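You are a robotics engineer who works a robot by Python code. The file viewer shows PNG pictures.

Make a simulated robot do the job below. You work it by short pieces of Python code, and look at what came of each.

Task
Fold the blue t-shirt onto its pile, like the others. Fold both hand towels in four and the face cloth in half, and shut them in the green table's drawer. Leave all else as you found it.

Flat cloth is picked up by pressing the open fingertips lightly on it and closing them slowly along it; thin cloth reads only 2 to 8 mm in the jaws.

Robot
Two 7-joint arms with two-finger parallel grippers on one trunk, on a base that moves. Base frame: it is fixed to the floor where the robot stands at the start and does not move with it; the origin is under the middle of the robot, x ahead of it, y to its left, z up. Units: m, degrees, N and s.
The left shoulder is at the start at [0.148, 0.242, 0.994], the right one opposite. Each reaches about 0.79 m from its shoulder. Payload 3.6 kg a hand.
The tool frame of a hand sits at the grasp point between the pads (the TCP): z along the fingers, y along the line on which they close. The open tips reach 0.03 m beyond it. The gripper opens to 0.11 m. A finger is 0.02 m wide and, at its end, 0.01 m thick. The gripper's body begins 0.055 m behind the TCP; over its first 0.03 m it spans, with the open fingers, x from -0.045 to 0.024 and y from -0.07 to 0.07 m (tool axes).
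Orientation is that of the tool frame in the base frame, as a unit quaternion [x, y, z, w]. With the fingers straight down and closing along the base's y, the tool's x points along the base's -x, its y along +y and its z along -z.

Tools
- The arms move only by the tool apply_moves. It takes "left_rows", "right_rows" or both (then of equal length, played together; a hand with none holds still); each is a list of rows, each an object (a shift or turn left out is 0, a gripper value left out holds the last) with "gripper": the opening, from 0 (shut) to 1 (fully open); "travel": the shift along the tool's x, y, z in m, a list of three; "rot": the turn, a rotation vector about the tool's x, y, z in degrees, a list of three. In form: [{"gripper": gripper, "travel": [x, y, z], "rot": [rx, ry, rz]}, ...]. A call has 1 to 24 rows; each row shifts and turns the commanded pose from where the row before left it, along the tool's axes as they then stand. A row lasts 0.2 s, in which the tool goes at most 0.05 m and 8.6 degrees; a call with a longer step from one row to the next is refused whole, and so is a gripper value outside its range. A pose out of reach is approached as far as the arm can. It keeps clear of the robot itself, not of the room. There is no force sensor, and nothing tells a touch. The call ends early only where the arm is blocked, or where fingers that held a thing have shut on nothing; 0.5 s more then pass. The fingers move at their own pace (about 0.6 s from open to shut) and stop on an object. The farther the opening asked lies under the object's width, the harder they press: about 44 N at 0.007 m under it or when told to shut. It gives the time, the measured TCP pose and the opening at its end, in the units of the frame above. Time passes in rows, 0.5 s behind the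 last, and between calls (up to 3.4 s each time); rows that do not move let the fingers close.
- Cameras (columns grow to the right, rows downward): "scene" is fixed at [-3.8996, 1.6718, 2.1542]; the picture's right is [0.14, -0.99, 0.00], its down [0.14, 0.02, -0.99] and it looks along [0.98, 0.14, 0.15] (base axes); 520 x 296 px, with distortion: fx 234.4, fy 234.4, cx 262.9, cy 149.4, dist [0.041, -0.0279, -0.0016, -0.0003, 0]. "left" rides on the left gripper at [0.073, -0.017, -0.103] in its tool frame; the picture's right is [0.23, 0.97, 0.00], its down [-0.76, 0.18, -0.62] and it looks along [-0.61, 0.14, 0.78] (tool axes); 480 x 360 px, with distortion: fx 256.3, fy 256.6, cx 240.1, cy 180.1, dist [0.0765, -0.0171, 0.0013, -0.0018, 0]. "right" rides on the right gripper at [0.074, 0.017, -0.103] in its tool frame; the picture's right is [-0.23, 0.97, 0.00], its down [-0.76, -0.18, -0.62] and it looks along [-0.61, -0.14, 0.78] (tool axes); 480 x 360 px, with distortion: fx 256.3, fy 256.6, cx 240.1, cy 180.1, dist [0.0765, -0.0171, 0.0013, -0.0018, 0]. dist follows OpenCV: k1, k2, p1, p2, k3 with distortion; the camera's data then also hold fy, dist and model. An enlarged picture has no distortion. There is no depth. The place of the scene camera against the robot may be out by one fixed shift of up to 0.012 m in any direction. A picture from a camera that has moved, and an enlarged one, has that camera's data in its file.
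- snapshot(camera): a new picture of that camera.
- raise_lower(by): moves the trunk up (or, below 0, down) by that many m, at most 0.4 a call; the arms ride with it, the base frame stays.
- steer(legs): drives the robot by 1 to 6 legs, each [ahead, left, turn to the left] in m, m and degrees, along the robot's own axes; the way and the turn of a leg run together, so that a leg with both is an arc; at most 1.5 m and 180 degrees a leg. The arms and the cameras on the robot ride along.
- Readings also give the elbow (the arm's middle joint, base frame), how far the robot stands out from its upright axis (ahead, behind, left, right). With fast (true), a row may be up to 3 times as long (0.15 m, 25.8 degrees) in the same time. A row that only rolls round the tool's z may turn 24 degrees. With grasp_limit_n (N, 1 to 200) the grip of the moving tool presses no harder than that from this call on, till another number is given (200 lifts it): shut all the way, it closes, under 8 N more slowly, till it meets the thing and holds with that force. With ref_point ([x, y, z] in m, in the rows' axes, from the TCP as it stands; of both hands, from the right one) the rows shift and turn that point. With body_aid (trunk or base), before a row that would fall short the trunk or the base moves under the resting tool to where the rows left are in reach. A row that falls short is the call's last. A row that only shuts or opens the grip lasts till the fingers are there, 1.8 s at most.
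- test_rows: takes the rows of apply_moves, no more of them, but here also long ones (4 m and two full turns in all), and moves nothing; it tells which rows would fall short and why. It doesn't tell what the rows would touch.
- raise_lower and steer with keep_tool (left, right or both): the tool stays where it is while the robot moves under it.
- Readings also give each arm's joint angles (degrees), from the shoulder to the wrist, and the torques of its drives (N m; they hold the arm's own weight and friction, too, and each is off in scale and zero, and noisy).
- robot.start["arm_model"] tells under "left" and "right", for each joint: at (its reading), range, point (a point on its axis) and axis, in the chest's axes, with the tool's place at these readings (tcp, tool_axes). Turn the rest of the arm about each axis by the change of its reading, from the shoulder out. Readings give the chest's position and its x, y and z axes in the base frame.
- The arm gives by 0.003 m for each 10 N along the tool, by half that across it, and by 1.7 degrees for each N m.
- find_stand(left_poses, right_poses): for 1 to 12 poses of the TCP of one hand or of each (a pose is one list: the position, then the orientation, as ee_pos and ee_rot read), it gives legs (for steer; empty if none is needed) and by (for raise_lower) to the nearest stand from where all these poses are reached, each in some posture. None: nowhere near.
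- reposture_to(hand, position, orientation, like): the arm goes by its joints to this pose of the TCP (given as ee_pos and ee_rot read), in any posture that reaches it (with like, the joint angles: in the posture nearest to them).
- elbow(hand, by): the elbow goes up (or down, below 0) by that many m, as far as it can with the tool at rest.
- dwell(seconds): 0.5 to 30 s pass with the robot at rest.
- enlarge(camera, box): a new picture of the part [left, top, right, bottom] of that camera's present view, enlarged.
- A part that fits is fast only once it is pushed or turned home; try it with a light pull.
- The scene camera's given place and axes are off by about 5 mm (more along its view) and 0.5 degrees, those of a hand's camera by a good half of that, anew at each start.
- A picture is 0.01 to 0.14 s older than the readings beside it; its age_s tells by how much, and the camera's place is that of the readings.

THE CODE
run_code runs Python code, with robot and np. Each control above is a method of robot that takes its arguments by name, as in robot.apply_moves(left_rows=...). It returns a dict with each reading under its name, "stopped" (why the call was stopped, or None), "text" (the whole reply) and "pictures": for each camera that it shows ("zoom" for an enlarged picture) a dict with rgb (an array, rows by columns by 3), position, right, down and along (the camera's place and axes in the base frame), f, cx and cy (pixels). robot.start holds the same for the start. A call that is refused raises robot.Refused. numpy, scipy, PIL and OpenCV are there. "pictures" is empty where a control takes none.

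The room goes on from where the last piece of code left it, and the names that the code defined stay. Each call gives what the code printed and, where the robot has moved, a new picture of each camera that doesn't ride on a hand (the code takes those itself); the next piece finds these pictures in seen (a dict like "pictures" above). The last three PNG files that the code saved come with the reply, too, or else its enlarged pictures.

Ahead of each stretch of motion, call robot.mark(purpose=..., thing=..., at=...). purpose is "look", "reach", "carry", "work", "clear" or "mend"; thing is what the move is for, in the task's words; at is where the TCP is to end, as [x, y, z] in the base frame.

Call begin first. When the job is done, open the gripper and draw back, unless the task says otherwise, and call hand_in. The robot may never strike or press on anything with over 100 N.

Request:
begin()

```text
The code runs in /workdir/runs/start0.
time: 0.0
left_ee_pos: [0.4519, 0.3458, 0.813]
left_ee_rot: [0.002, 1.0, 0.001, -0.002]
left_grip_width: 0.1101
left_joint angles: [-6.9, 118.6, 17.4, 126.8, 125.2, -76.9, 66.4]
left_joint torques: [11.16, 6.26, 5.97, -2.64, -0.02, -0.1, 0.11]
left_elbow: [0.246, 0.5119, 1.1199]
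right_ee_pos: [0.4648, -0.0473, 0.8136]
right_ee_rot: [-0.001, 1.0, -0.002, -0.001]
right_grip_width: 0.1101
right_joint angles: [109.1, 22.7, -86.1, 115.1, -128.2, 114.8, -125.8]
right_joint torques: [12.88, 0.8, 9.05, 0.51, 0.02, 0.03, 0.22]
right_elbow: [0.447, -0.3351, 0.9862]
trunk travel left (down, up): [-0.115, 0.648]
robot x, y, heading: [0.0036, 0.0048, -0.1]
stands out: [0.52, 0.27, 0.59, 0.39]
chest position: [0.1299, 0.0001, 1.0011]
chest axes: [[0.9332, 0.0, -0.3593], [0.0, 1.0, -0.0001], [0.3593, 0.0001, 0.9332]]
at 0 s; pictures: scene
```

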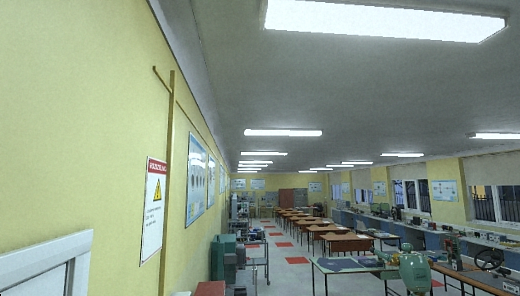

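```python
from PIL import Image
import json
def save(p, name, scale=1):
    im = Image.fromarray(p['rgb'])
    if scale!=1: im = im.resize((int(im.width*scale), int(im.height*scale)), Image.LANCZOS)
    im.save(name)
print(robot.start.keys())
print(robot.start['arm_model'])
r = robot.enlarge(camera='scene', box=[300,225,460,296])
print(r['text'])
save(r['pictures']['zoom'],'z.png')
for c in ['left','right']:
    r = robot.snapshot(camera=c)
    save(r['pictures'][c], c+'.png',2)
    print({k:v for k,v in r['pictures'][c].items() if k!='rgb'})
```

```text
dict_keys(['stopped', 'text', 'time', 'left_ee_pos', 'left_ee_rot', 'left_grip_width', 'left_joint angles', 'left_joint torques', 'left_elbow', 'right_ee_pos', 'right_ee_rot', 'right_grip_width', 'right_joint angles', 'right_joint torques', 'right_elbow', 'trunk travel left (down, up)', 'robot x, y, heading', 'stands out', 'chest position', 'chest axes', 'pictures', 'arm_model'])
{'left': {'at': [-6.88, 118.55, 17.39, 126.76, 125.19, -76.94, 66.42], 'range': [[-66.0, 170.0], [-23.0, 147.0], [-147.0, 147.0], [2.0, 144.0], [-164.0, 164.0], [-164.0, 164.0], [-172.0, 172.0]], 'point': [[0.0192, 0.1735, 0.0001], [0.0192, 0.2416, 0.0001], [0.0245, 0.3238, 0.0445], [0.0655, 0.5114, 0.1525], [0.153, 0.4705, 0.1508], [0.2999, 0.3451, 0.1182], [0.3194, 0.3453, 0.0668]], 'axis': [[0.0, -1.0, -0.0001], [0.9929, 0.0001, -0.119], [-0.0568, -0.8783, -0.4747], [0.1969, 0.4562, -0.8678], [-0.7501, 0.6401, 0.1663], [-0.9202, -0.345, 0.1849], [-0.3546, -0.0029, 0.935]], 'slides': [False, False, False, False, False, False, False], 'tcp': [0.3673, 0.3457, -0.0594], 'tool_axes': [[-0.935, 0.0036, -0.3546], [0.0023, 1.0, 0.004], [0.3546, 0.0029, -0.935]]}, 'right': {'at': [109.15, 22.72, -86.14, 115.08, -128.2, 114.85, -125.82], 'range': [[-66.0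, 170.0], [-23.0, 147.0], [-147.0, 147.0], [2.0, 144.0], [-164.0, 164.0], [-164.0, 164.0], [-172.0, 172.0]], 'point': [[0.0192, -0.1738, 0.0001], [0.0192, -0.2418, 0.0], [0.1008, -0.278, 0.0284], [0.301, -0.3355, 0.1002], [0.3227, -0.2424, 0.1146], [0.311, -0.0471, 0.1232], [0.3307, -0.0473, 0.0719]], 'axis': [[0.0, -1.0, -0.0001], [0.3287, 0.0001, -0.9444], [0.8712, -0.3863, 0.3031], [-0.3525, -0.0623, 0.9337], [-0.0597, 0.9972, 0.044], [-0.4766, 0.5048, -0.7198], [0.358, -0.0025, -0.9337]], 'slides': [False, False, False, False, False, False, False], 'tcp': [0.379, -0.0476, -0.0542], 'tool_axes': [[-0.9337, -0.0011, -0.358], [-0.0001, 1.0, -0.0027], [0.358, -0.0025, -0.9337]]}}
3.28 times; it has an f, cx and cy of its own
{'position': array([0.3778, 0.3291, 0.9165]), 'right': array([-0.2245,  0.9745,  0.0019]), 'down': array([0.7649, 0.175 , 0.62  ]), 'along': array([ 0.6038,  0.1407, -0.7847]), 'f': 256.3, 'cx': 240.1, 'cy': 180.1, 'fy': 256.6, 'dist': array([ 0.0765, -0.0171,  0.0013, -0.0018,  0.    ]), 'model': 'radial', 'age_s': 0.049}
{'position': array([ 0.391 , -0.0308,  0.9163]), 'right': array([ 0.2255,  0.9743, -0.0047]), 'down': array([ 0.7628, -0.1735,  0.623 ]), 'along': array([ 0.6061, -0.144 , -0.7822]), 'f': 256.3, 'cx': 240.1, 'cy': 180.1, 'fy': 256.6, 'dist': array([ 0.0765, -0.0171,  0.0013, -0.0018,  0.    ]), 'model': 'radial', 'age_s': 0.036}
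at 0 s; pictures: z.png, left.png, right.png
```

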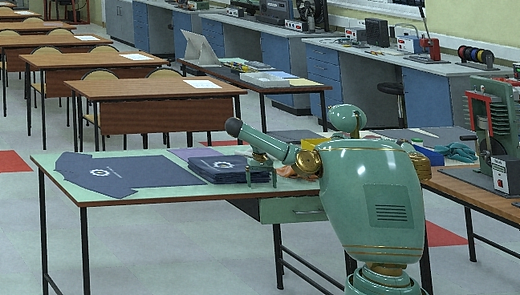

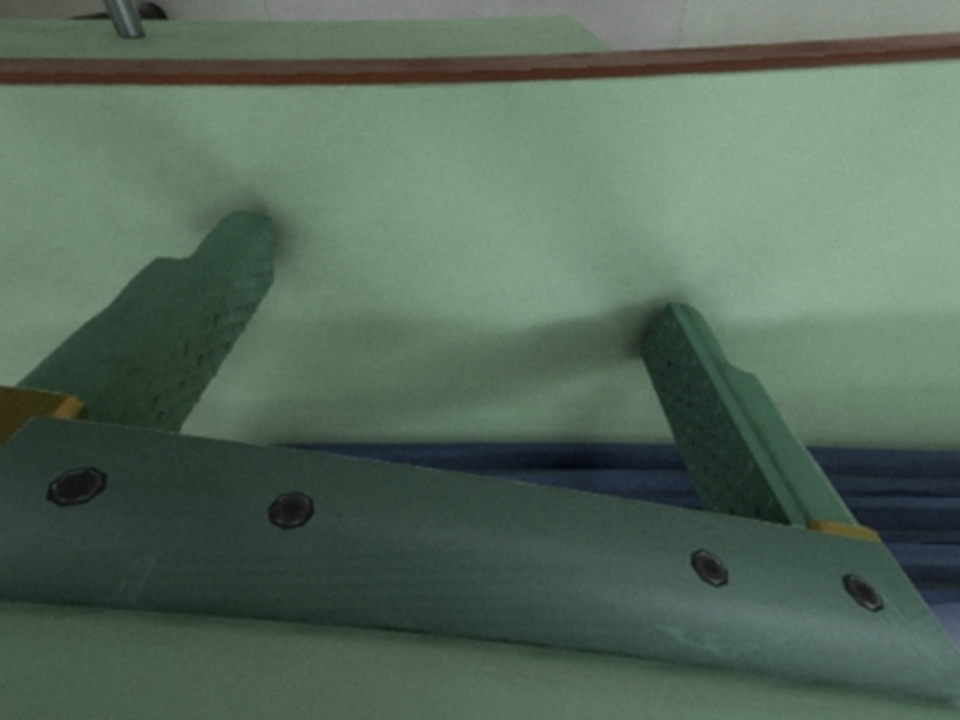

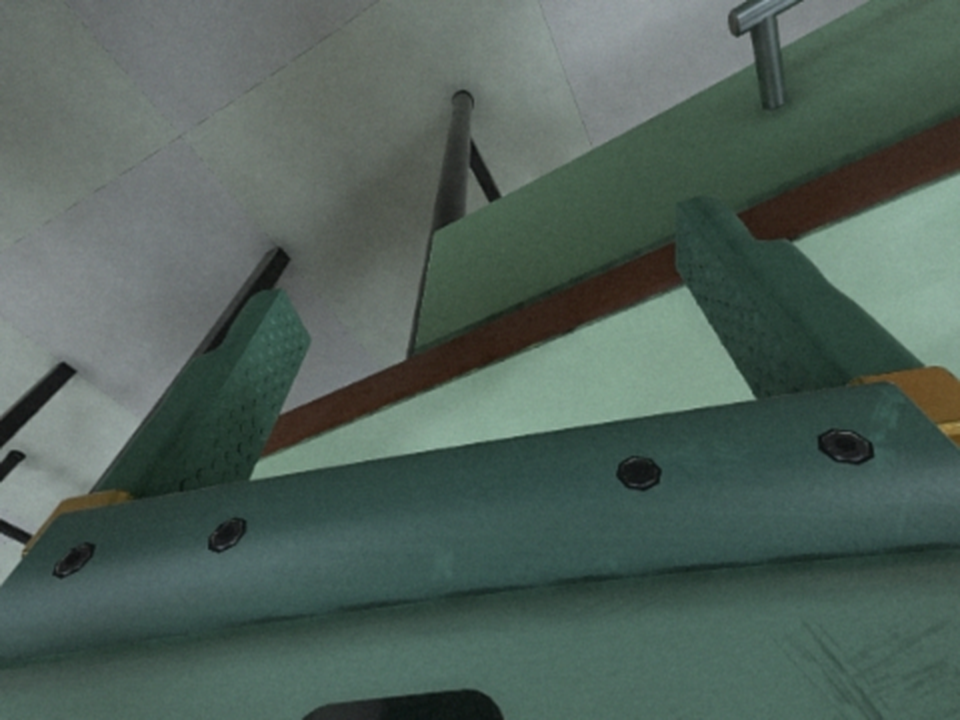

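```python
Z={}
for n,box in dict(a=[305,250,385,296],b=[350,245,430,291],c=[400,225,500,281]).items():
    r = robot.enlarge(camera='scene', box=box)
    Z[n]=r['pictures']['zoom']
    save(Z[n],f'z{n}.png',2)
    print({k:v for k,v in Z[n].items() if k!='rgb'})
print({k:v for k,v in robot.start['pictures']['scene'].items() if k!='rgb'})
```

```text
{'position': array([-3.8996,  1.6718,  2.1542]), 'right': array([ 0.1406, -0.9901,  0.    ]), 'down': array([ 0.1448,  0.0206, -0.9892]), 'along': array([0.9794, 0.1391, 0.1463]), 'f': 1518.4, 'cx': -266.4, 'cy': -645.9, 'age_s': 0.047}
{'position': array([-3.8996,  1.6718,  2.1542]), 'right': array([ 0.1406, -0.9901,  0.    ]), 'down': array([ 0.1448,  0.0206, -0.9892]), 'along': array([0.9794, 0.1391, 0.1463]), 'f': 1518.4, 'cx': -554.0, 'cy': -613.0, 'age_s': 0.047}
{'position': array([-3.8996,  1.6718,  2.1542]), 'right': array([ 0.1406, -0.9901,  0.    ]), 'down': array([ 0.1448,  0.0206, -0.9892]), 'along': array([0.9794, 0.1391, 0.1463]), 'f': 1204.7, 'cx': -696.2, 'cy': -383.4, 'age_s': 0.047}
{'position': array([-3.8996,  1.6718,  2.1542]), 'right': array([ 0.1406, -0.9901,  0.    ]), 'down': array([ 0.1448,  0.0206, -0.9892]), 'along': array([0.9794, 0.1391, 0.1463]), 'f': 234.4, 'cx': 262.9, 'cy': 149.4, 'fy': 234.4, 'dist': array([ 0.041 , -0.0279, -0.0016, -0.0003,  0.    ]), 'model': 'radial', 'age_s': 0.047}
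at 0 s; pictures: za.png, zb.png, zc.png
```

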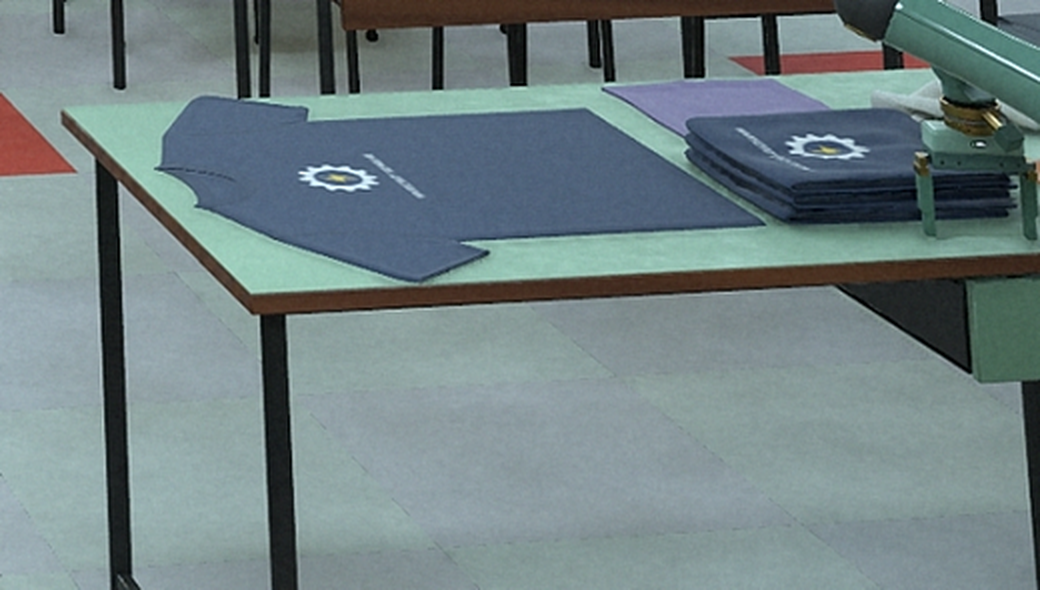

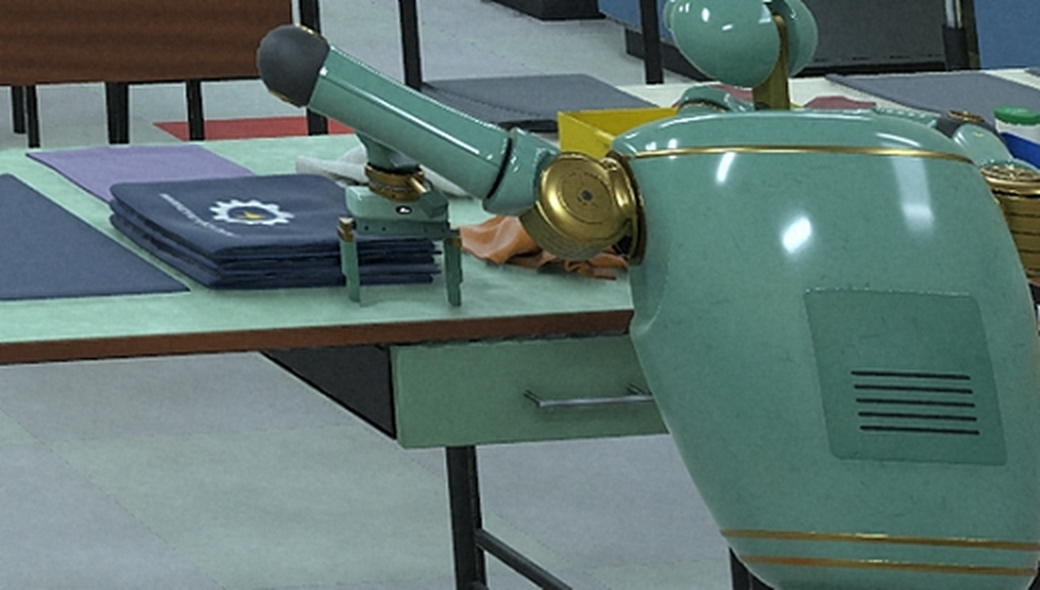

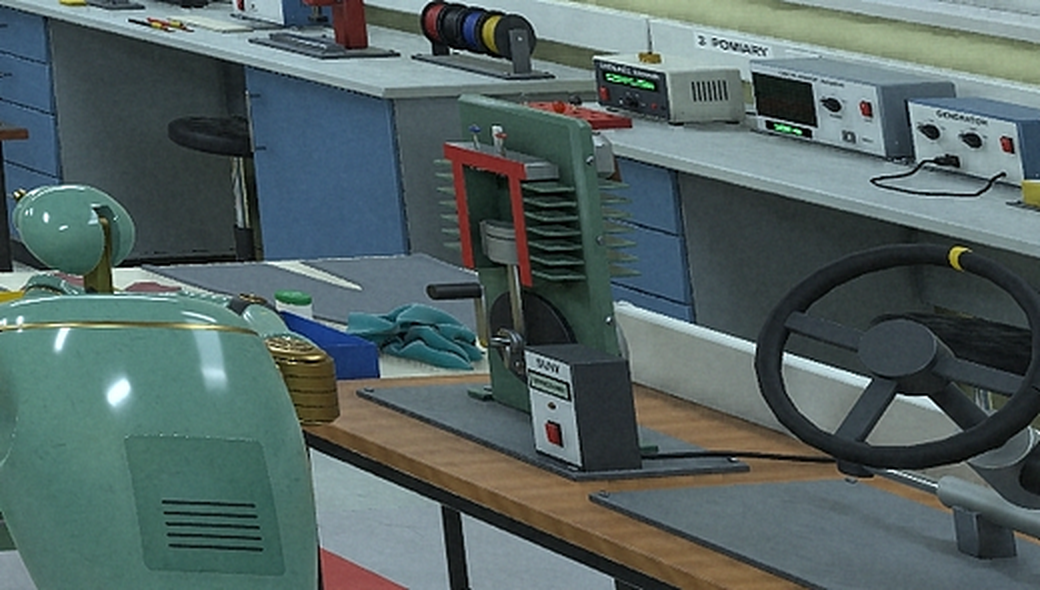

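```python
import cv2
from scipy.spatial.transform import Rotation as R
def ray(p,u,v):
    K=np.array([[p['f'],0,p['cx']],[0,p.get('fy',p['f']),p['cy']],[0,0,1]])
    if 'dist' in p:
        x,y=cv2.undistortPoints(np.array([[[u,v]]],float),K,np.array(p['dist']))[0,0]
    else:
        x=(u-p['cx'])/p['f']; y=(v-p['cy'])/p.get('fy',p['f'])
    d=np.array(p['right'])*x+np.array(p['down'])*y+np.array(p['along'])
    return np.array(p['position']), d/np.linalg.norm(d)
def onz(p,u,v,z):
    o,d=ray(p,u,v); return o+d*(z-o[2])/d[2]
def proj(p,P):
    P=np.atleast_2d(np.array(P,float))-np.array(p['position'])
    X=np.stack([P@p['right'],P@p['down'],P@p['along']],1)
    x=X[:,0]/X[:,2]; y=X[:,1]/X[:,2]
    if 'dist' in p:
        k1,k2,p1,p2,k3=p['dist']; r2=x*x+y*y
        f=1+k1*r2+k2*r2**2+k3*r2**3
        x,y=x*f+2*p1*x*y+p2*(r2+2*x*x), y*f+p1*(r2+2*y*y)+2*p2*x*y
    return np.stack([p['f']*x+p['cx'],p.get('fy',p['f'])*y+p['cy']],1)
def tri(obs):
    A=np.zeros((3,3));b=np.zeros(3)
    for p,u,v in obs:
        o,d=ray(p,u,v); M=np.eye(3)-np.outer(d,d); A+=M; b+=M@o
    X=np.linalg.solve(A,b)
    return X,[float(np.linalg.norm(np.cross(X-ray(p,u,v)[0],ray(p,u,v)[1]))) for p,u,v in obs]
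np.set_printoptions(precision=4,suppress=True,linewidth=160)
print(proj(Z['b'],[[0.4519,0.3458+0.06,0.783],[0.4519,0.3458-0.06,0.783]])*2)
for z in [0.74,0.76,0.775]:
  print(z)
  for n,(u,v) in dict(tNL=(251,295),tFL=(62,110),hemN=(765,224),hemF=(588,108),pileNL=(790,222),purpFL=(603,88),purpFR=(772,79),slN1=(420,281),slN2=(489,253),armN=(460,240),neckN=(196,205),neckF=(158,168),slF1=(200,96),slF2=(308,106),armF=(308,121)).items():
    print(' ',n,onz(Z['a'],u/2,v/2,z))
r = robot.enlarge(camera='scene', box=[365,240,485,296]); save(r['pictures']['zoom'],'z.png',2)
r = robot.enlarge(camera='scene', box=[360,255,400,278]); save(r['pictures']['zoom'],'z2.png',2)
r = robot.enlarge(camera='scene', box=[340,256,380,279]); save(r['pictures']['zoom'],'z3.png',2)
```

```text
[[349.988  306.3388]
 [449.5483 311.0101]]
0.74
  tNL [0.2652 1.2685 0.74  ]
  tFL [0.9939 1.4653 0.74  ]
  hemN [0.6255 0.5576 0.74  ]
  hemF [1.115  0.6816 0.74  ]
  pileNL [0.6383 0.5222 0.74  ]
  purpFL [1.2215 0.6369 0.74  ]
  purpFR [1.3063 0.3669 0.74  ]
  slN1 [0.3447 1.0502 0.74  ]
  slN2 [0.4606 0.9444 0.74  ]
  armN [0.505  0.9733 0.74  ]
  neckN [0.5946 1.3056 0.74  ]
  neckF [0.744  1.3444 0.74  ]
  slF1 [1.0933 1.2537 0.74  ]
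  slF2 [1.0658 1.0972 0.74  ]
  armF [0.9917 1.1066 0.74  ]
0.76
  tNL [0.2063 1.2742 0.76  ]
  tFL [0.9247 1.4682 0.76  ]
  hemN [0.5615 0.5734 0.76  ]
  hemF [1.044  0.6956 0.76  ]
  pileNL [0.5741 0.5385 0.76  ]
  purpFL [1.1491 0.6515 0.76  ]
  purpFR [1.2327 0.3854 0.76  ]
  slN1 [0.2847 1.059  0.76  ]
  slN2 [0.3989 0.9547 0.76  ]
  armN [0.4428 0.9831 0.76  ]
  neckN [0.5311 1.3108 0.76  ]
  neckF [0.6783 1.349  0.76  ]
  slF1 [1.0227 1.2596 0.76  ]
  slF2 [0.9955 1.1054 0.76  ]
  armF [0.9225 1.1146 0.76  ]
0.775
  tNL [0.1621 1.2785 0.775 ]
  tFL [0.8728 1.4704 0.775 ]
  hemN [0.5135 0.5852 0.775 ]
  hemF [0.9908 0.7061 0.775 ]
  pileNL [0.526  0.5507 0.775 ]
  purpFL [1.0948 0.6625 0.775 ]
  purpFR [1.1775 0.3992 0.775 ]
  slN1 [0.2397 1.0656 0.775 ]
  slN2 [0.3527 0.9624 0.775 ]
  armN [0.396  0.9906 0.775 ]
  neckN [0.4834 1.3147 0.775 ]
  neckF [0.6291 1.3525 0.775 ]
  slF1 [0.9698 1.264  0.775 ]
  slF2 [0.9429 1.1115 0.775 ]
  armF [0.8706 1.1206 0.775 ]
at 0 s; pictures: z.png, z2.png, z3.png
```

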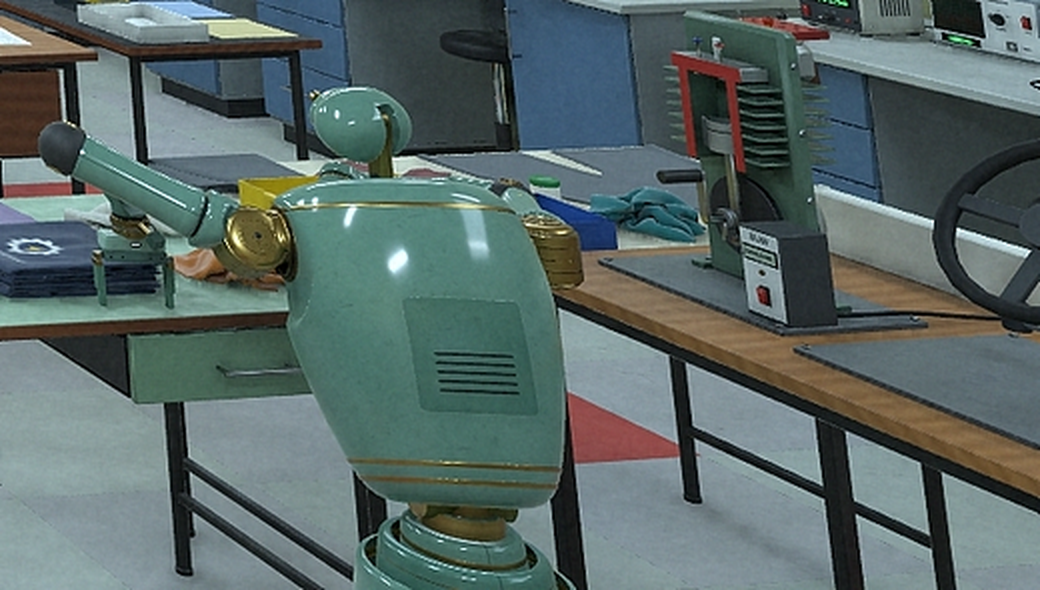

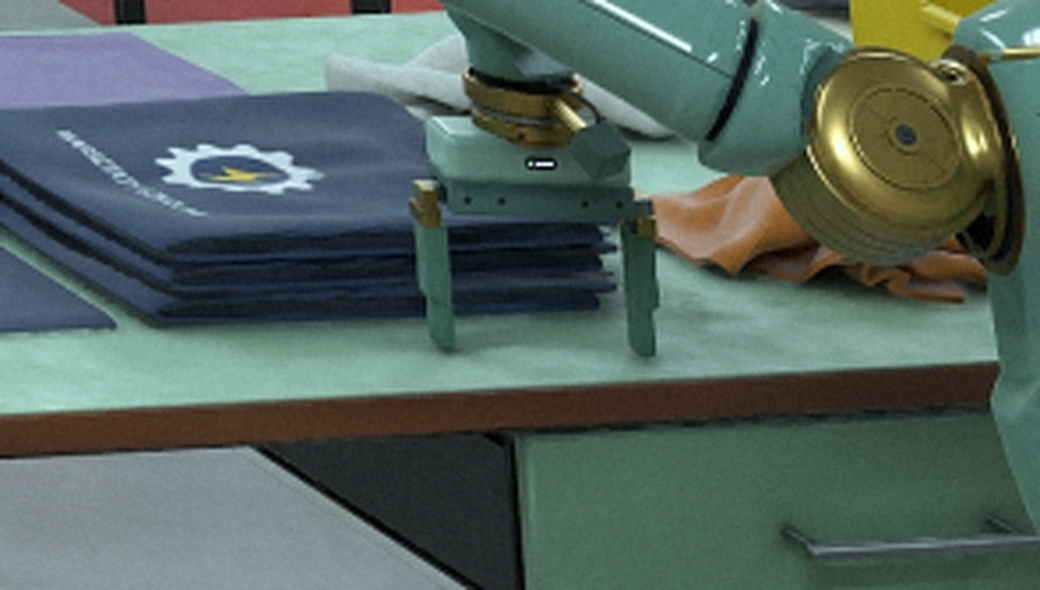

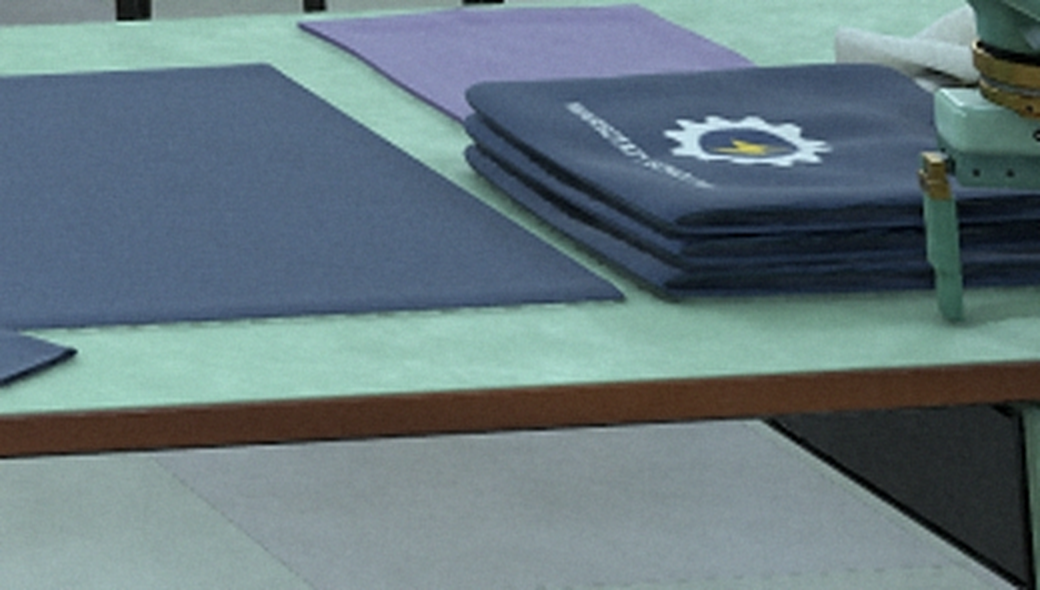

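```python
ST={}
def upd(r):
    ST.update({k:v for k,v in r.items() if k not in('pictures',)})
    return r
def brief(r=None):
    r=r or ST
    print('t',r.get('time'),'stopped',r.get('stopped'))
    for h in ['left','right']:
        print(h,r[h+'_ee_pos'],r[h+'_ee_rot'],'w',r[h+'_grip_width'],'elbow',r[h+'_elbow'],'q',r[h+'_joint angles'])
    print('base',r['robot x, y, heading'],'trunk',r['trunk travel left (down, up)'],'chest',r['chest position'],r['chest axes'][0],'out',r['stands out'])
PICS=[]
def snap(c,name=None,scale=2,flip=True):
    p=robot.snapshot(camera=c)['pictures'][c]
    PICS.append(p)
    im=Image.fromarray(p['rgb'])
    if flip: im=im.rotate(180)
    im=im.resize((im.width*scale,im.height*scale),Image.LANCZOS)
    im.save(name or c+'.png')
    print('pic',len(PICS)-1,c,p['position'])
    return p
robot.mark(purpose='look',thing='towels, face cloth and t-shirt on the green table',at=[0.45,0.35,1.2])
r=upd(robot.raise_lower(by=0.4)); print(r['text'])
snap('left');snap('right')
```

```text
time: 5.4
left_ee_pos: [0.4516, 0.3459, 1.2121]
left_ee_rot: [0.001, 1.0, 0.001, -0.005]
left_grip_width: 0.1101
left_joint angles: [-44.0, 140.2, 21.1, 98.3, 142.1, -65.0, 44.0]
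left_joint torques: [17.61, 3.99, 5.2, -5.23, 0.04, -0.13, 0.08]
left_elbow: [0.223, 0.4339, 1.555]
right_ee_pos: [0.4642, -0.0473, 1.2133]
right_ee_rot: [-0.001, 1.0, -0.002, -0.001]
right_grip_width: 0.1101
right_joint angles: [104.3, 15.3, -107.6, 86.5, -103.9, 92.3, -139.8]
right_joint torques: [15.51, 0.69, 8.77, -1.19, 0.0, 0.04, 0.14]
right_elbow: [0.331, -0.2971, 1.462]
trunk travel left (down, up): [-0.515, 0.248]
robot x, y, heading: [0.0036, 0.0048, -0.1]
stands out: [0.52, 0.27, 0.51, 0.36]
chest position: [0.0093, 0.0001, 1.4014]
chest axes: [[0.9997, 0.0, -0.0238], [0.0, 1.0, -0.0001], [0.0238, 0.0001, 0.9997]]
pic 0 left [0.3779 0.3291 1.316 ]
pic 1 right [ 0.3906 -0.0303  1.3157]
at 5 s; pictures: scene, left.png, right.png
```

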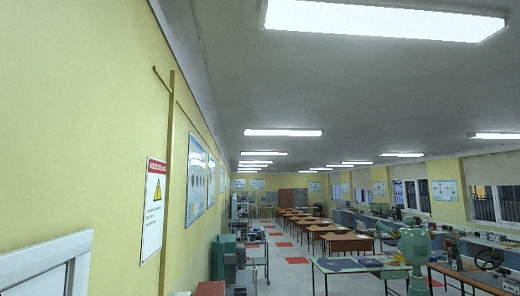

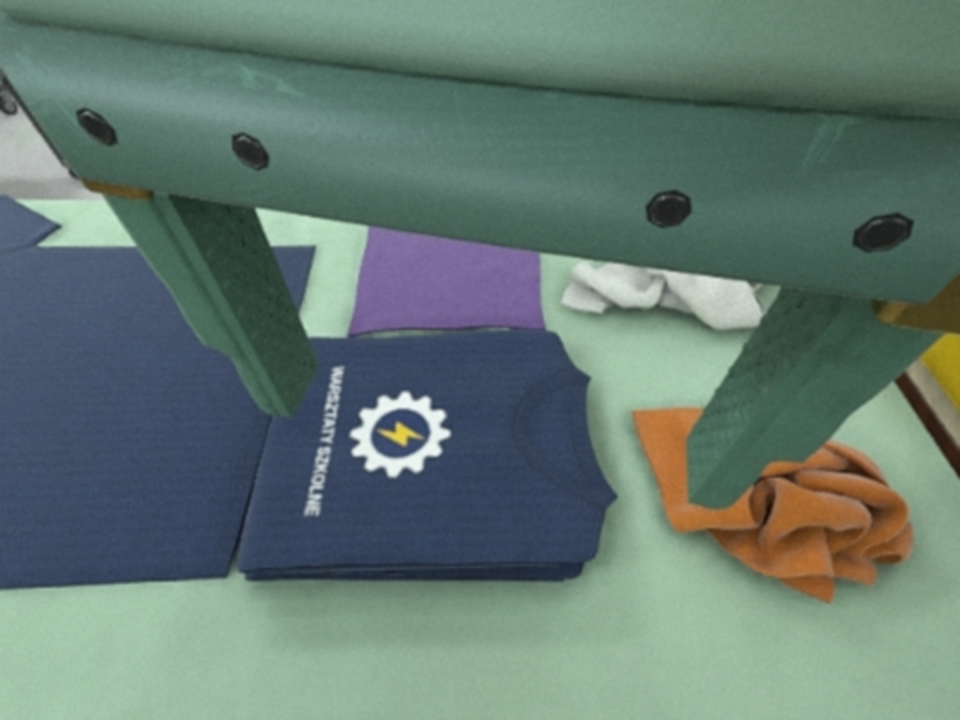

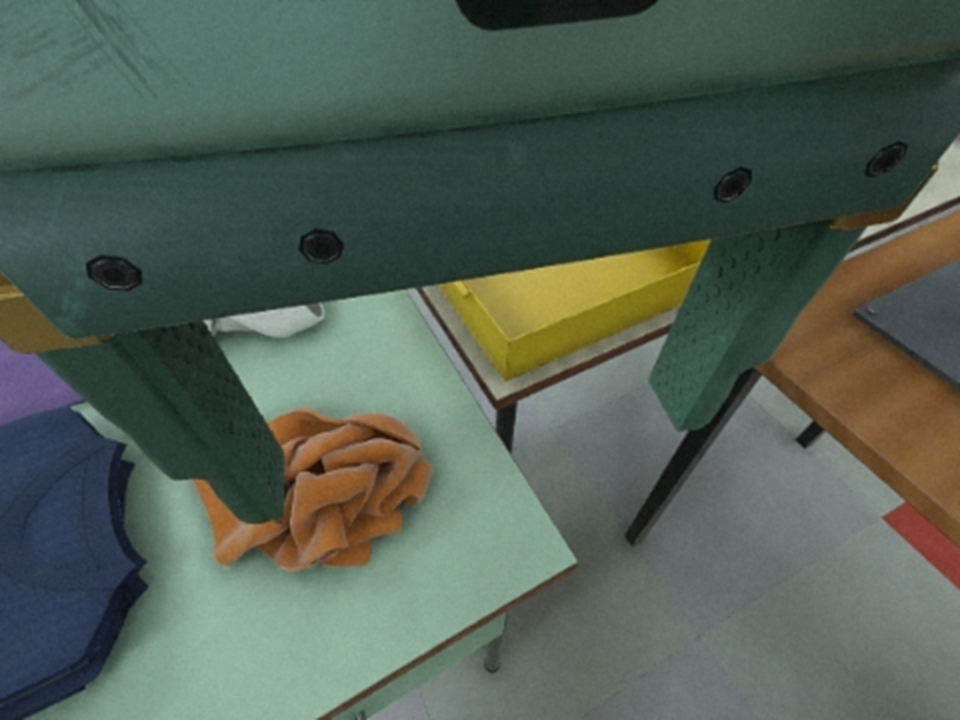

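```python
def uv(U,V,s=2): return (480-U/s-0.5, 360-V/s-0.5)
L,Rr=PICS[0],PICS[1]
print(tri([(L,*uv(633,410)),(Rr,*uv(195,482))]))
print(tri([(L,*uv(833,602)),(Rr,*uv(367,565))]))
print(tri([(L,*uv(617,497)),(Rr,*uv(145,563))]))
print(tri([(L,*uv(590,377)),(Rr,*uv(127,446))]))
def ortho(p,z,x0,x1,y0,y1,res=0.001,ang=0,grid=0.1,name=None,org=(0,0)):
    # frame rotated by ang about z: a ahead, b left ; image up = +a, left = +b
    a=np.arange(x1,x0,-res); b=np.arange(y1,y0,-res)
    A,B=np.meshgrid(a,b,indexing='ij')
    c,s=np.cos(np.radians(ang)),np.sin(np.radians(ang))
    P=np.stack([org[0]+A*c-B*s,org[1]+A*s+B*c,np.full_like(A,z)],-1).reshape(-1,3)
    q=proj(p,P); 
    D=P-p['position']; dep=D@p['along']
    rr=np.hypot(D@p['right'],D@p['down'])/np.maximum(dep,1e-6)
    q[(dep<0.01)|(rr>1.5)]=-10
    m=q.reshape(*A.shape,2).astype(np.float32)
    im=cv2.remap(p['rgb'],m[...,0],m[...,1],cv2.INTER_CUBIC)
    if grid:
        im=im.copy()
        for g in np.arange(np.ceil(x0/grid-1e-6)*grid,x1,grid):
            r_=int(round((x1-g)/res)); ov=im.copy(); cv2.line(ov,(0,r_),(im.shape[1],r_),(255,255,0),1); im=cv2.addWeighted(ov,0.35,im,0.65,0)
            cv2.putText(im,f'{g:.2f}',(2,r_-2),0,0.4,(255,0,0),1)
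        for g in np.arange(np.ceil(y0/grid-1e-6)*grid,y1,grid):
            c_=int(round((y1-g)/res)); ov=im.copy(); cv2.line(ov,(c_,0),(c_,im.shape[0]),(255,255,0),1); im=cv2.addWeighted(ov,0.35,im,0.65,0)
            cv2.putText(im,f'{g:.2f}',(c_+2,12),0,0.4,(255,0,0),1)
    if name: Image.fromarray(im).save(name)
    return im
ortho(L,0.77,0.2,1.4,-0.4,1.2,0.0015,name='o1.png'); ortho(Rr,0.77,0.2,1.4,-0.8,0.8,0.0015,name='o2.png')
r = robot.enlarge(camera='scene', box=[370,245,460,296]); save(r['pictures']['zoom'],'z.png',2); Z['d']=r['pictures']['zoom']
```

```text
(array([0.7307, 0.2222, 0.7766]), [0.019075365162603514, 0.01907536516260337])
(array([0.5751, 0.0387, 0.7835]), [0.0019775683036232306, 0.001977568303623184])
(array([0.6218, 0.2394, 0.8009]), [0.0025013133402261353, 0.0025013133402261847])
(array([0.7636, 0.2808, 0.8026]), [0.0070069286682633335, 0.007006928668263499])
at 5 s; pictures: o1.png, o2.png, z.png
```

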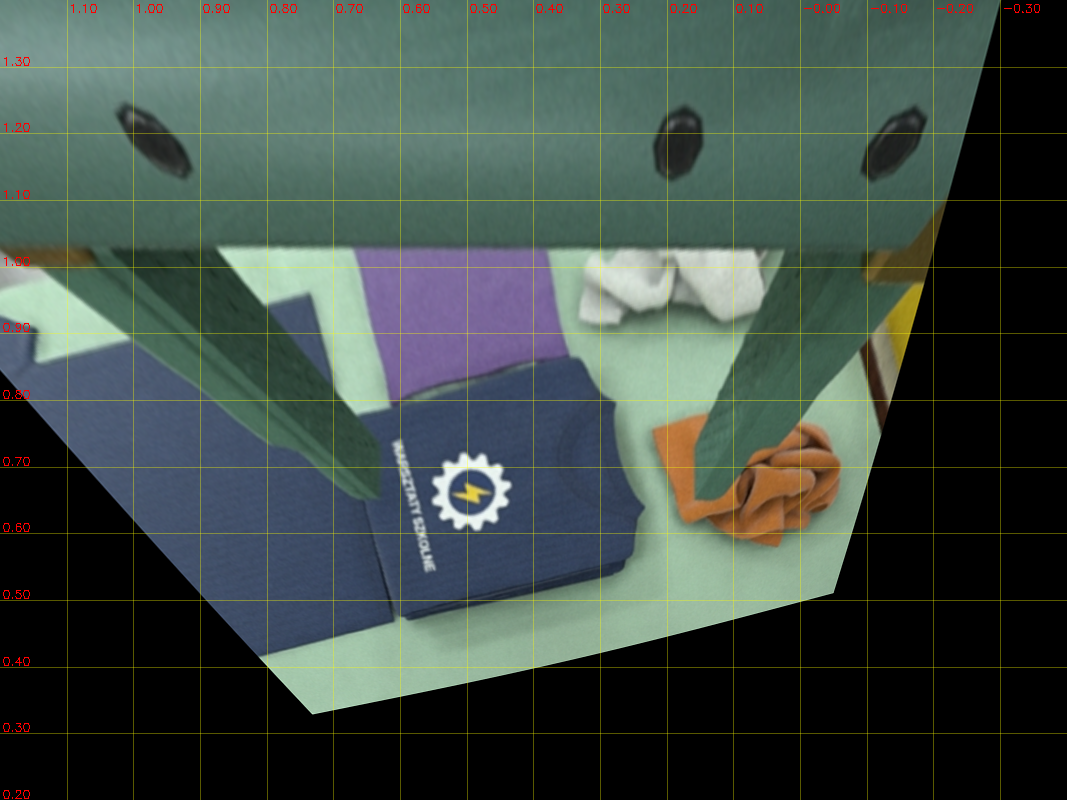

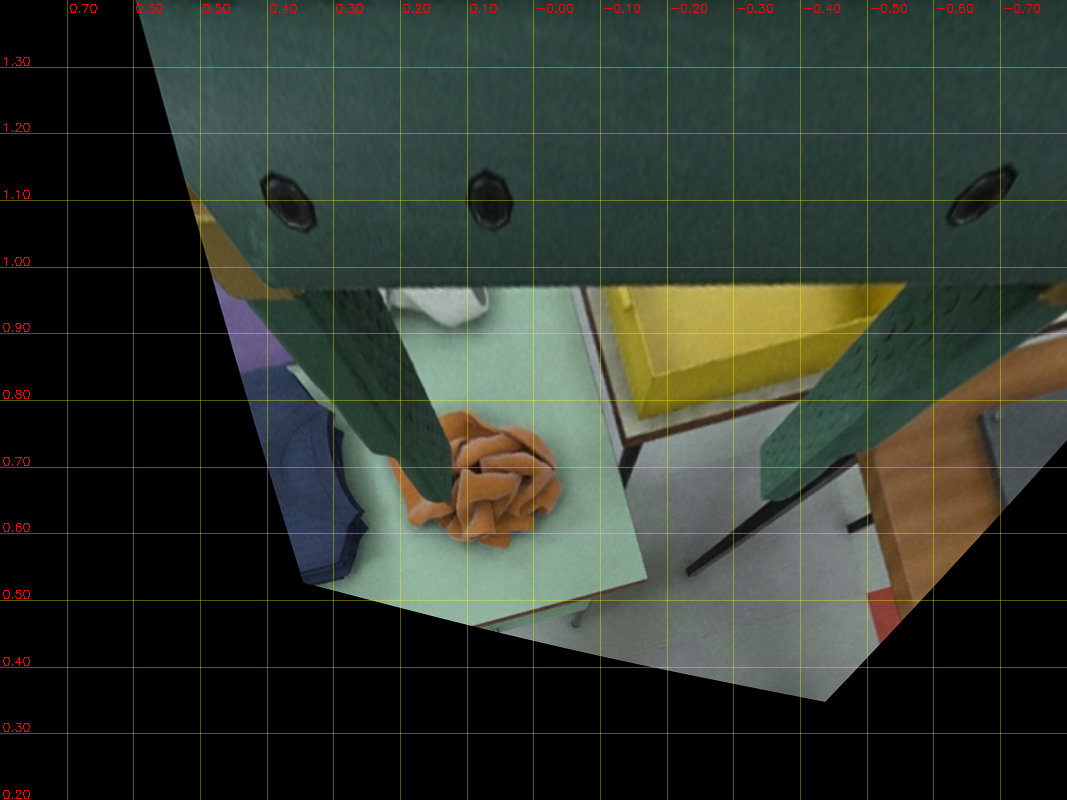

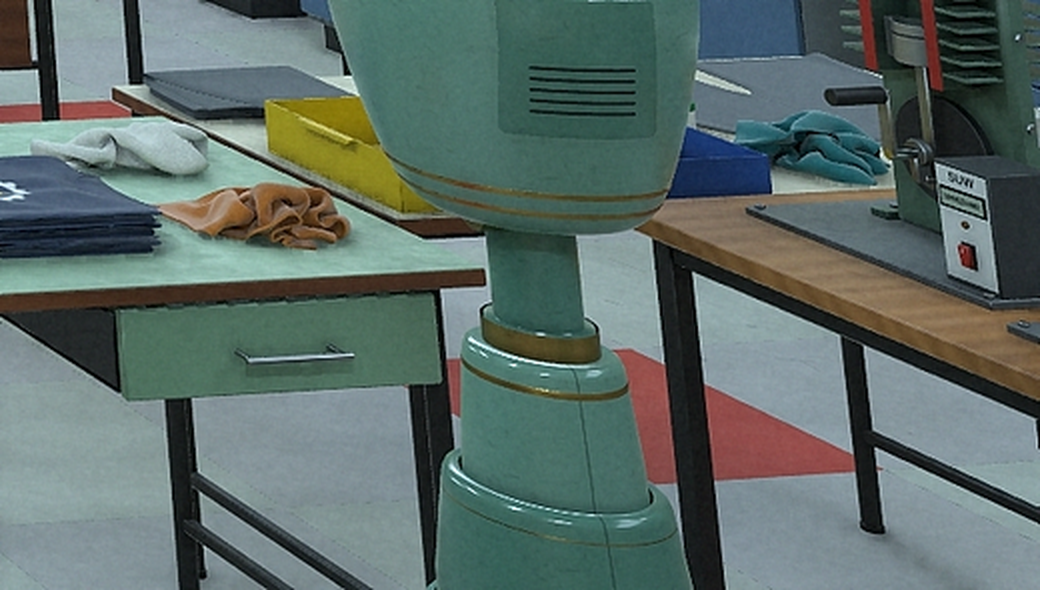

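```python
D=np.array([ 0.0765, -0.0171,  0.0013, -0.0018,  0.    ])
L0=dict(position=np.array([0.3778, 0.3291, 0.9165]),right=np.array([-0.2245,  0.9745,  0.0019]),down=np.array([0.7649, 0.175 , 0.62  ]),along=np.array([ 0.6038,  0.1407, -0.7847]),f=256.3,cx=240.1,cy=180.1,fy=256.6,dist=D)
R0=dict(position=np.array([ 0.391 , -0.0308,  0.9163]),right=np.array([ 0.2255,  0.9743, -0.0047]),down=np.array([ 0.7628, -0.1735,  0.623 ]),along=np.array([ 0.6061, -0.144 , -0.7822]),f=256.3,cx=240.1,cy=180.1,fy=256.6,dist=D)
for z in [0.72,0.74,0.76,0.78]:
    P0=[onz(R0,u/2,v/2,z) for u,v in [(262,457),(683,288),(792,240),(958,178)]]+[onz(L0,u/2,v/2,z) for u,v in [(2,83),(480,81),(958,59)]]
    P1=[onz(Rr,*uv(U,V),z) for U,V in [(577,563),(317,719)]]
    P0=np.array(P0); k=np.polyfit(P0[:,1],P0[:,0],1)
    print(z,'ang',np.degrees(np.arctan(-k[0])),k,'res',(P0[:,0]-np.polyval(k,P0[:,1])).round(4),[ (p,round(p[0]-np.polyval(k,p[1]),4)) for p in P1])
    print('   scene corner',onz(Z['d'],485/2,269/2,z), 'NL',onz(Z['a'],251/2,295/2,z))
print(tri([(Rr,*uv(577,563)),(Z['d'],485/2,269/2)]))
print(tri([(L,*uv(227,576)),(Z['a'],765/2,224/2)]))
print(tri([(L,*uv(315,247)),(Z['a'],588/2,108/2)]))
r = robot.enlarge(camera='scene', box=[420,250,460,273]); save(r['pictures']['zoom'],'z.png',2)
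r = robot.enlarge(camera='scene', box=[372,252,412,275]); save(r['pictures']['zoom'],'z2.png',2)
r = robot.enlarge(camera='scene', box=[312,254,352,277]); save(r['pictures']['zoom'],'z3.png',2)
```

```text
0.72 ang 17.644957430457183 [-0.3181  0.5259] res [-0.0067  0.0066  0.0069  0.012  -0.0157 -0.0064  0.0033] [(array([ 0.5447, -0.1822,  0.72  ]), np.float64(-0.0391)), (array([0.4687, 0.1029, 0.72  ]), np.float64(-0.0244))]
   scene corner [ 0.7583 -0.2639  0.72  ] NL [0.3241 1.2628 0.72  ]
0.74 ang 16.648701896133723 [-0.299   0.5128] res [-0.0041  0.0039  0.0034  0.007  -0.0093 -0.0035  0.0026] [(array([ 0.5396, -0.1771,  0.74  ]), np.float64(-0.0262)), (array([0.4661, 0.0985, 0.74  ]), np.float64(-0.0173))]
   scene corner [ 0.6933 -0.2369  0.74  ] NL [0.2652 1.2685 0.74  ]
0.76 ang 15.476593723213641 [-0.2769  0.4994] res [-0.0014  0.0016  0.0005  0.0028 -0.0037 -0.0013  0.0015] [(array([ 0.5344, -0.172 ,  0.76  ]), np.float64(-0.0126)), (array([0.4635, 0.094 , 0.76  ]), np.float64(-0.0099))]
   scene corner [ 0.6284 -0.2099  0.76  ] NL [0.2063 1.2742 0.76  ]
0.78 ang 14.125154862615641 [-0.2516  0.4857] res [ 0.0014 -0.0001 -0.0018 -0.0007  0.0008  0.0003  0.0001] [(array([ 0.5292, -0.1669,  0.78  ]), np.float64(0.0016)), (array([0.4609, 0.0895, 0.78  ]), np.float64(-0.0023))]
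   scene corner [ 0.5634 -0.1829  0.78  ] NL [0.1474 1.2799 0.78  ]
(array([ 0.5257, -0.1655,  0.7915]), [0.0016125228290194153, 0.0016125228290189192])
(array([0.4658, 0.598 , 0.7906]), [0.0011942692385643152, 0.0011942692385645346])
(array([0.9332, 0.7182, 0.7922]), [0.001053050925362595, 0.0010530509253628903])
at 5 s; pictures: z.png, z2.png, z3.png
```

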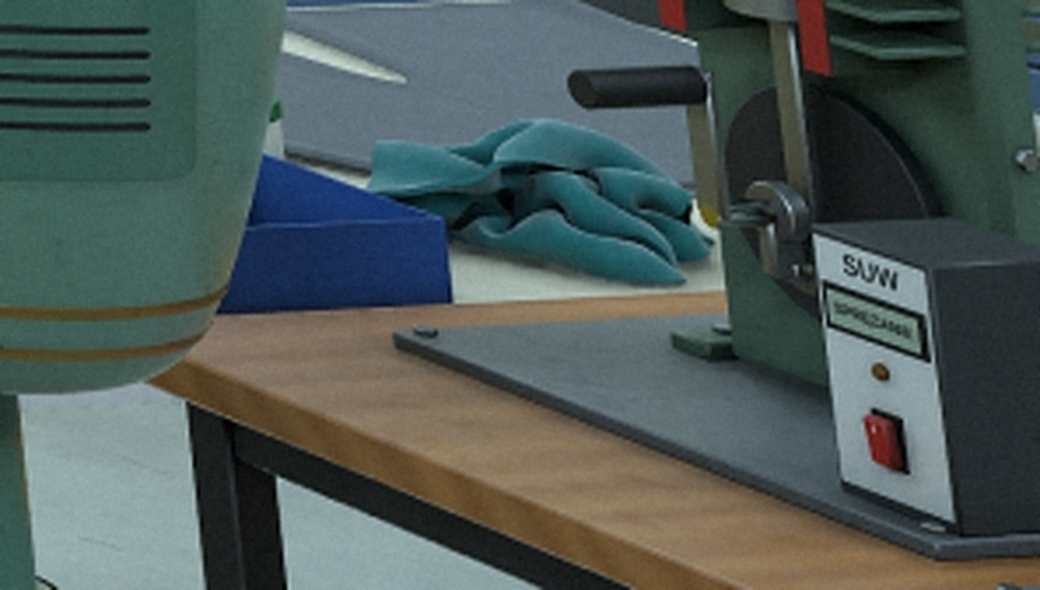

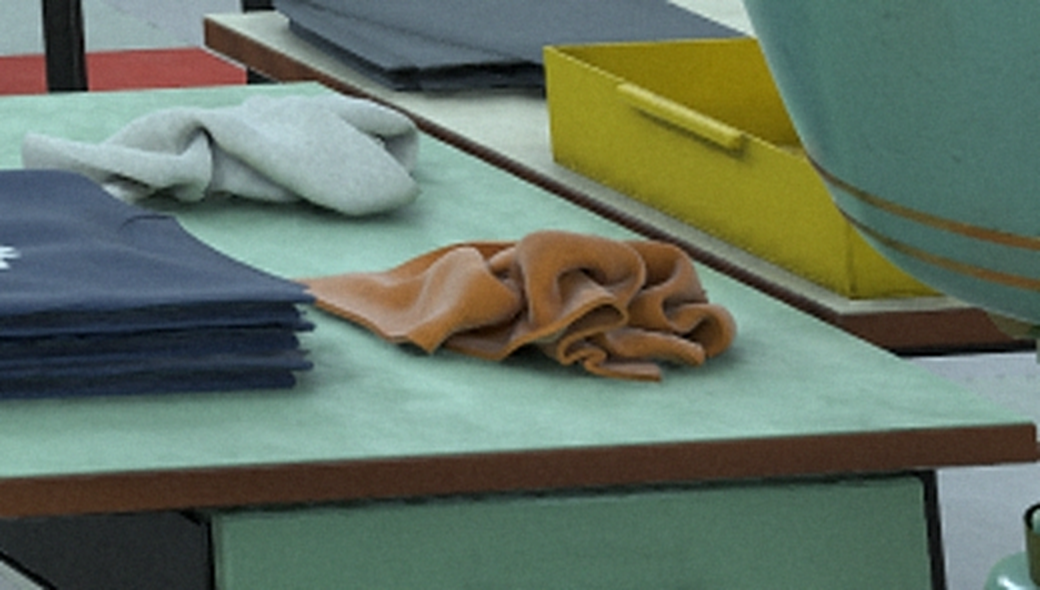

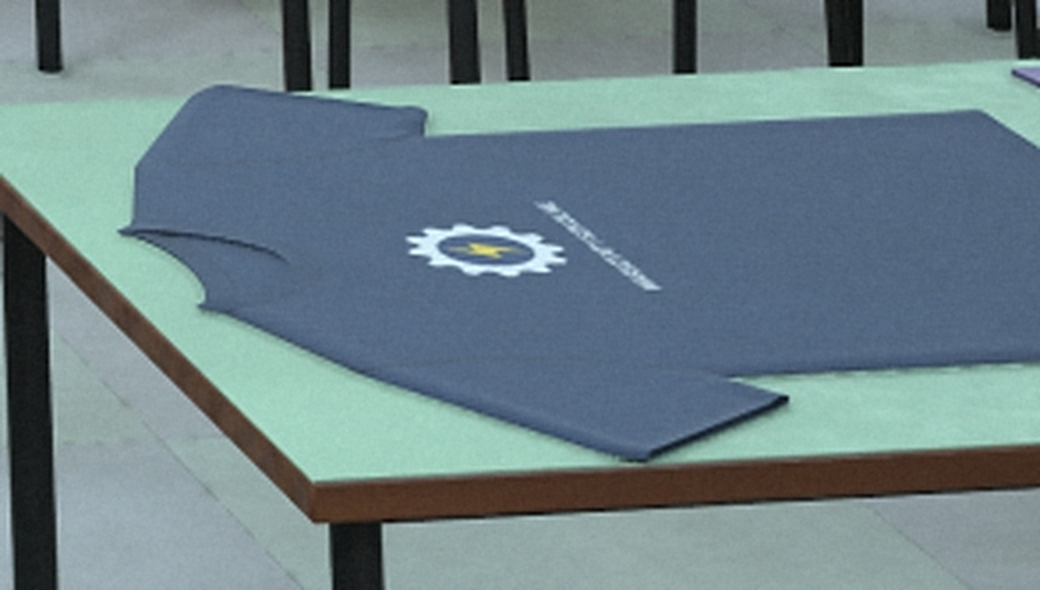

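```python
TH=14.2; ORG=np.array([0.529,-0.167]); ZT=0.778
ea=np.array([np.cos(np.radians(TH)),np.sin(np.radians(TH)),0]); eb=np.array([-ea[1],ea[0],0]); ez=np.array([0,0,1.])
def W(a,b,h=0): return np.array([ORG[0],ORG[1],ZT])+a*ea+b*eb+h*ez
def T(P):
    d=np.array(P)-np.array([ORG[0],ORG[1],ZT]); return np.array([d@ea,d@eb,d[2]])
def hires(c,boxes=None):
    if boxes is None: boxes=[[x,y,x+176,y+132] for y in (0,110) for x in (0,152,304)]
    return [robot.enlarge(camera=c,box=b)['pictures']['zoom'] for b in boxes]
def orthoT(ps,h,a0,a1,b0,b1,res=0.001,grid=0.05,name=None,gain=1.0):
    if isinstance(ps,dict): ps=[ps]
    out=None
    for p in ps:
        im=ortho(p,ZT+h,a0,a1,b0,b1,res,TH,0,None,ORG)
        pm=dict(p); m=np.zeros_like(p['rgb']); m[3:-3,3:-3]=255; pm['rgb']=m
        mk=ortho(pm,ZT+h,a0,a1,b0,b1,res,TH,0,None,ORG)[...,0]>250
        if out is None: out=np.zeros_like(im)
        out[mk]=im[mk]
    im=np.clip(out*gain,0,255).astype(np.uint8)
    if grid:
        ov=im.copy()
        for g in np.arange(np.ceil(a0/grid-1e-6)*grid,a1,grid):
            r_=int(round((a1-g)/res)); cv2.line(ov,(0,r_),(im.shape[1],r_),(255,255,0),1)
        for g in np.arange(np.ceil(b0/grid-1e-6)*grid,b1,grid):
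            c_=int(round((b1-g)/res)); cv2.line(ov,(c_,0),(c_,im.shape[0]),(255,255,0),1)
        im=cv2.addWeighted(ov,0.25,im,0.75,0)
        for g in np.arange(np.ceil(a0/grid-1e-6)*grid,a1,grid):
            cv2.putText(im,f'{g:.2f}',(2,int(round((a1-g)/res))-2),0,0.4,(255,60,60),1)
        for g in np.arange(np.ceil(b0/grid-1e-6)*grid,b1,grid):
            cv2.putText(im,f'{g:.2f}',(int(round((b1-g)/res))+2,12),0,0.4,(255,60,60),1)
    if name: Image.fromarray(im).save(name)
    return im
HL=hires('left'); print(HL[0]['rgb'].shape)
orthoT(HL,0.05,0.0,0.7,0.0,1.0,name='o1.png')
SC=hires('scene',[[x,254,x+40,277] for x in (310,335,360,380)])
orthoT(SC,0.0135,-0.05,0.8,-0.05,1.55,res=0.0013,name='o2.png')
orthoT(HL,0.0,0.0,0.8,0.0,1.0,name='o3.png')
# robot column profile from scene zoom d (axis at base origin)
for nm,(u0,u1,v) in dict(chestbot=(490,690,215),tube=(490,580,270),sec2top=(465,630,365),sec2bot=(465,648,470),sec3=(440,680,500),sec3b=(437,692,585)).items():
    pts=[]
    for u in (u0,u1):
        o,d=ray(Z['d'],u/2,v/2); t=-(o[:2]@d[:2])/(d[:2]@d[:2]); pts.append(o+t*d)
    print(nm,pts)
```

```text
(358, 480, 3)
chestbot [array([0.0142, 0.0339, 1.0141]), array([-0.0753, -0.1575,  1.0502])]
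tube [array([0.0162, 0.0387, 0.9476]), array([-0.0222, -0.05  ,  0.9643])]
sec2top [array([0.0295, 0.0724, 0.8285]), array([-0.0406, -0.0891,  0.8618])]
sec2bot [array([0.033 , 0.0815, 0.7028]), array([-0.0443, -0.0967,  0.7429])]
sec3 [array([0.0435, 0.1098, 0.6618]), array([-0.0577, -0.1234,  0.7156])]
sec3b [array([0.0472, 0.1202, 0.56  ]), array([-0.0595, -0.127 ,  0.6207])]
at 5 s; pictures: o1.png, o2.png, o3.png
```

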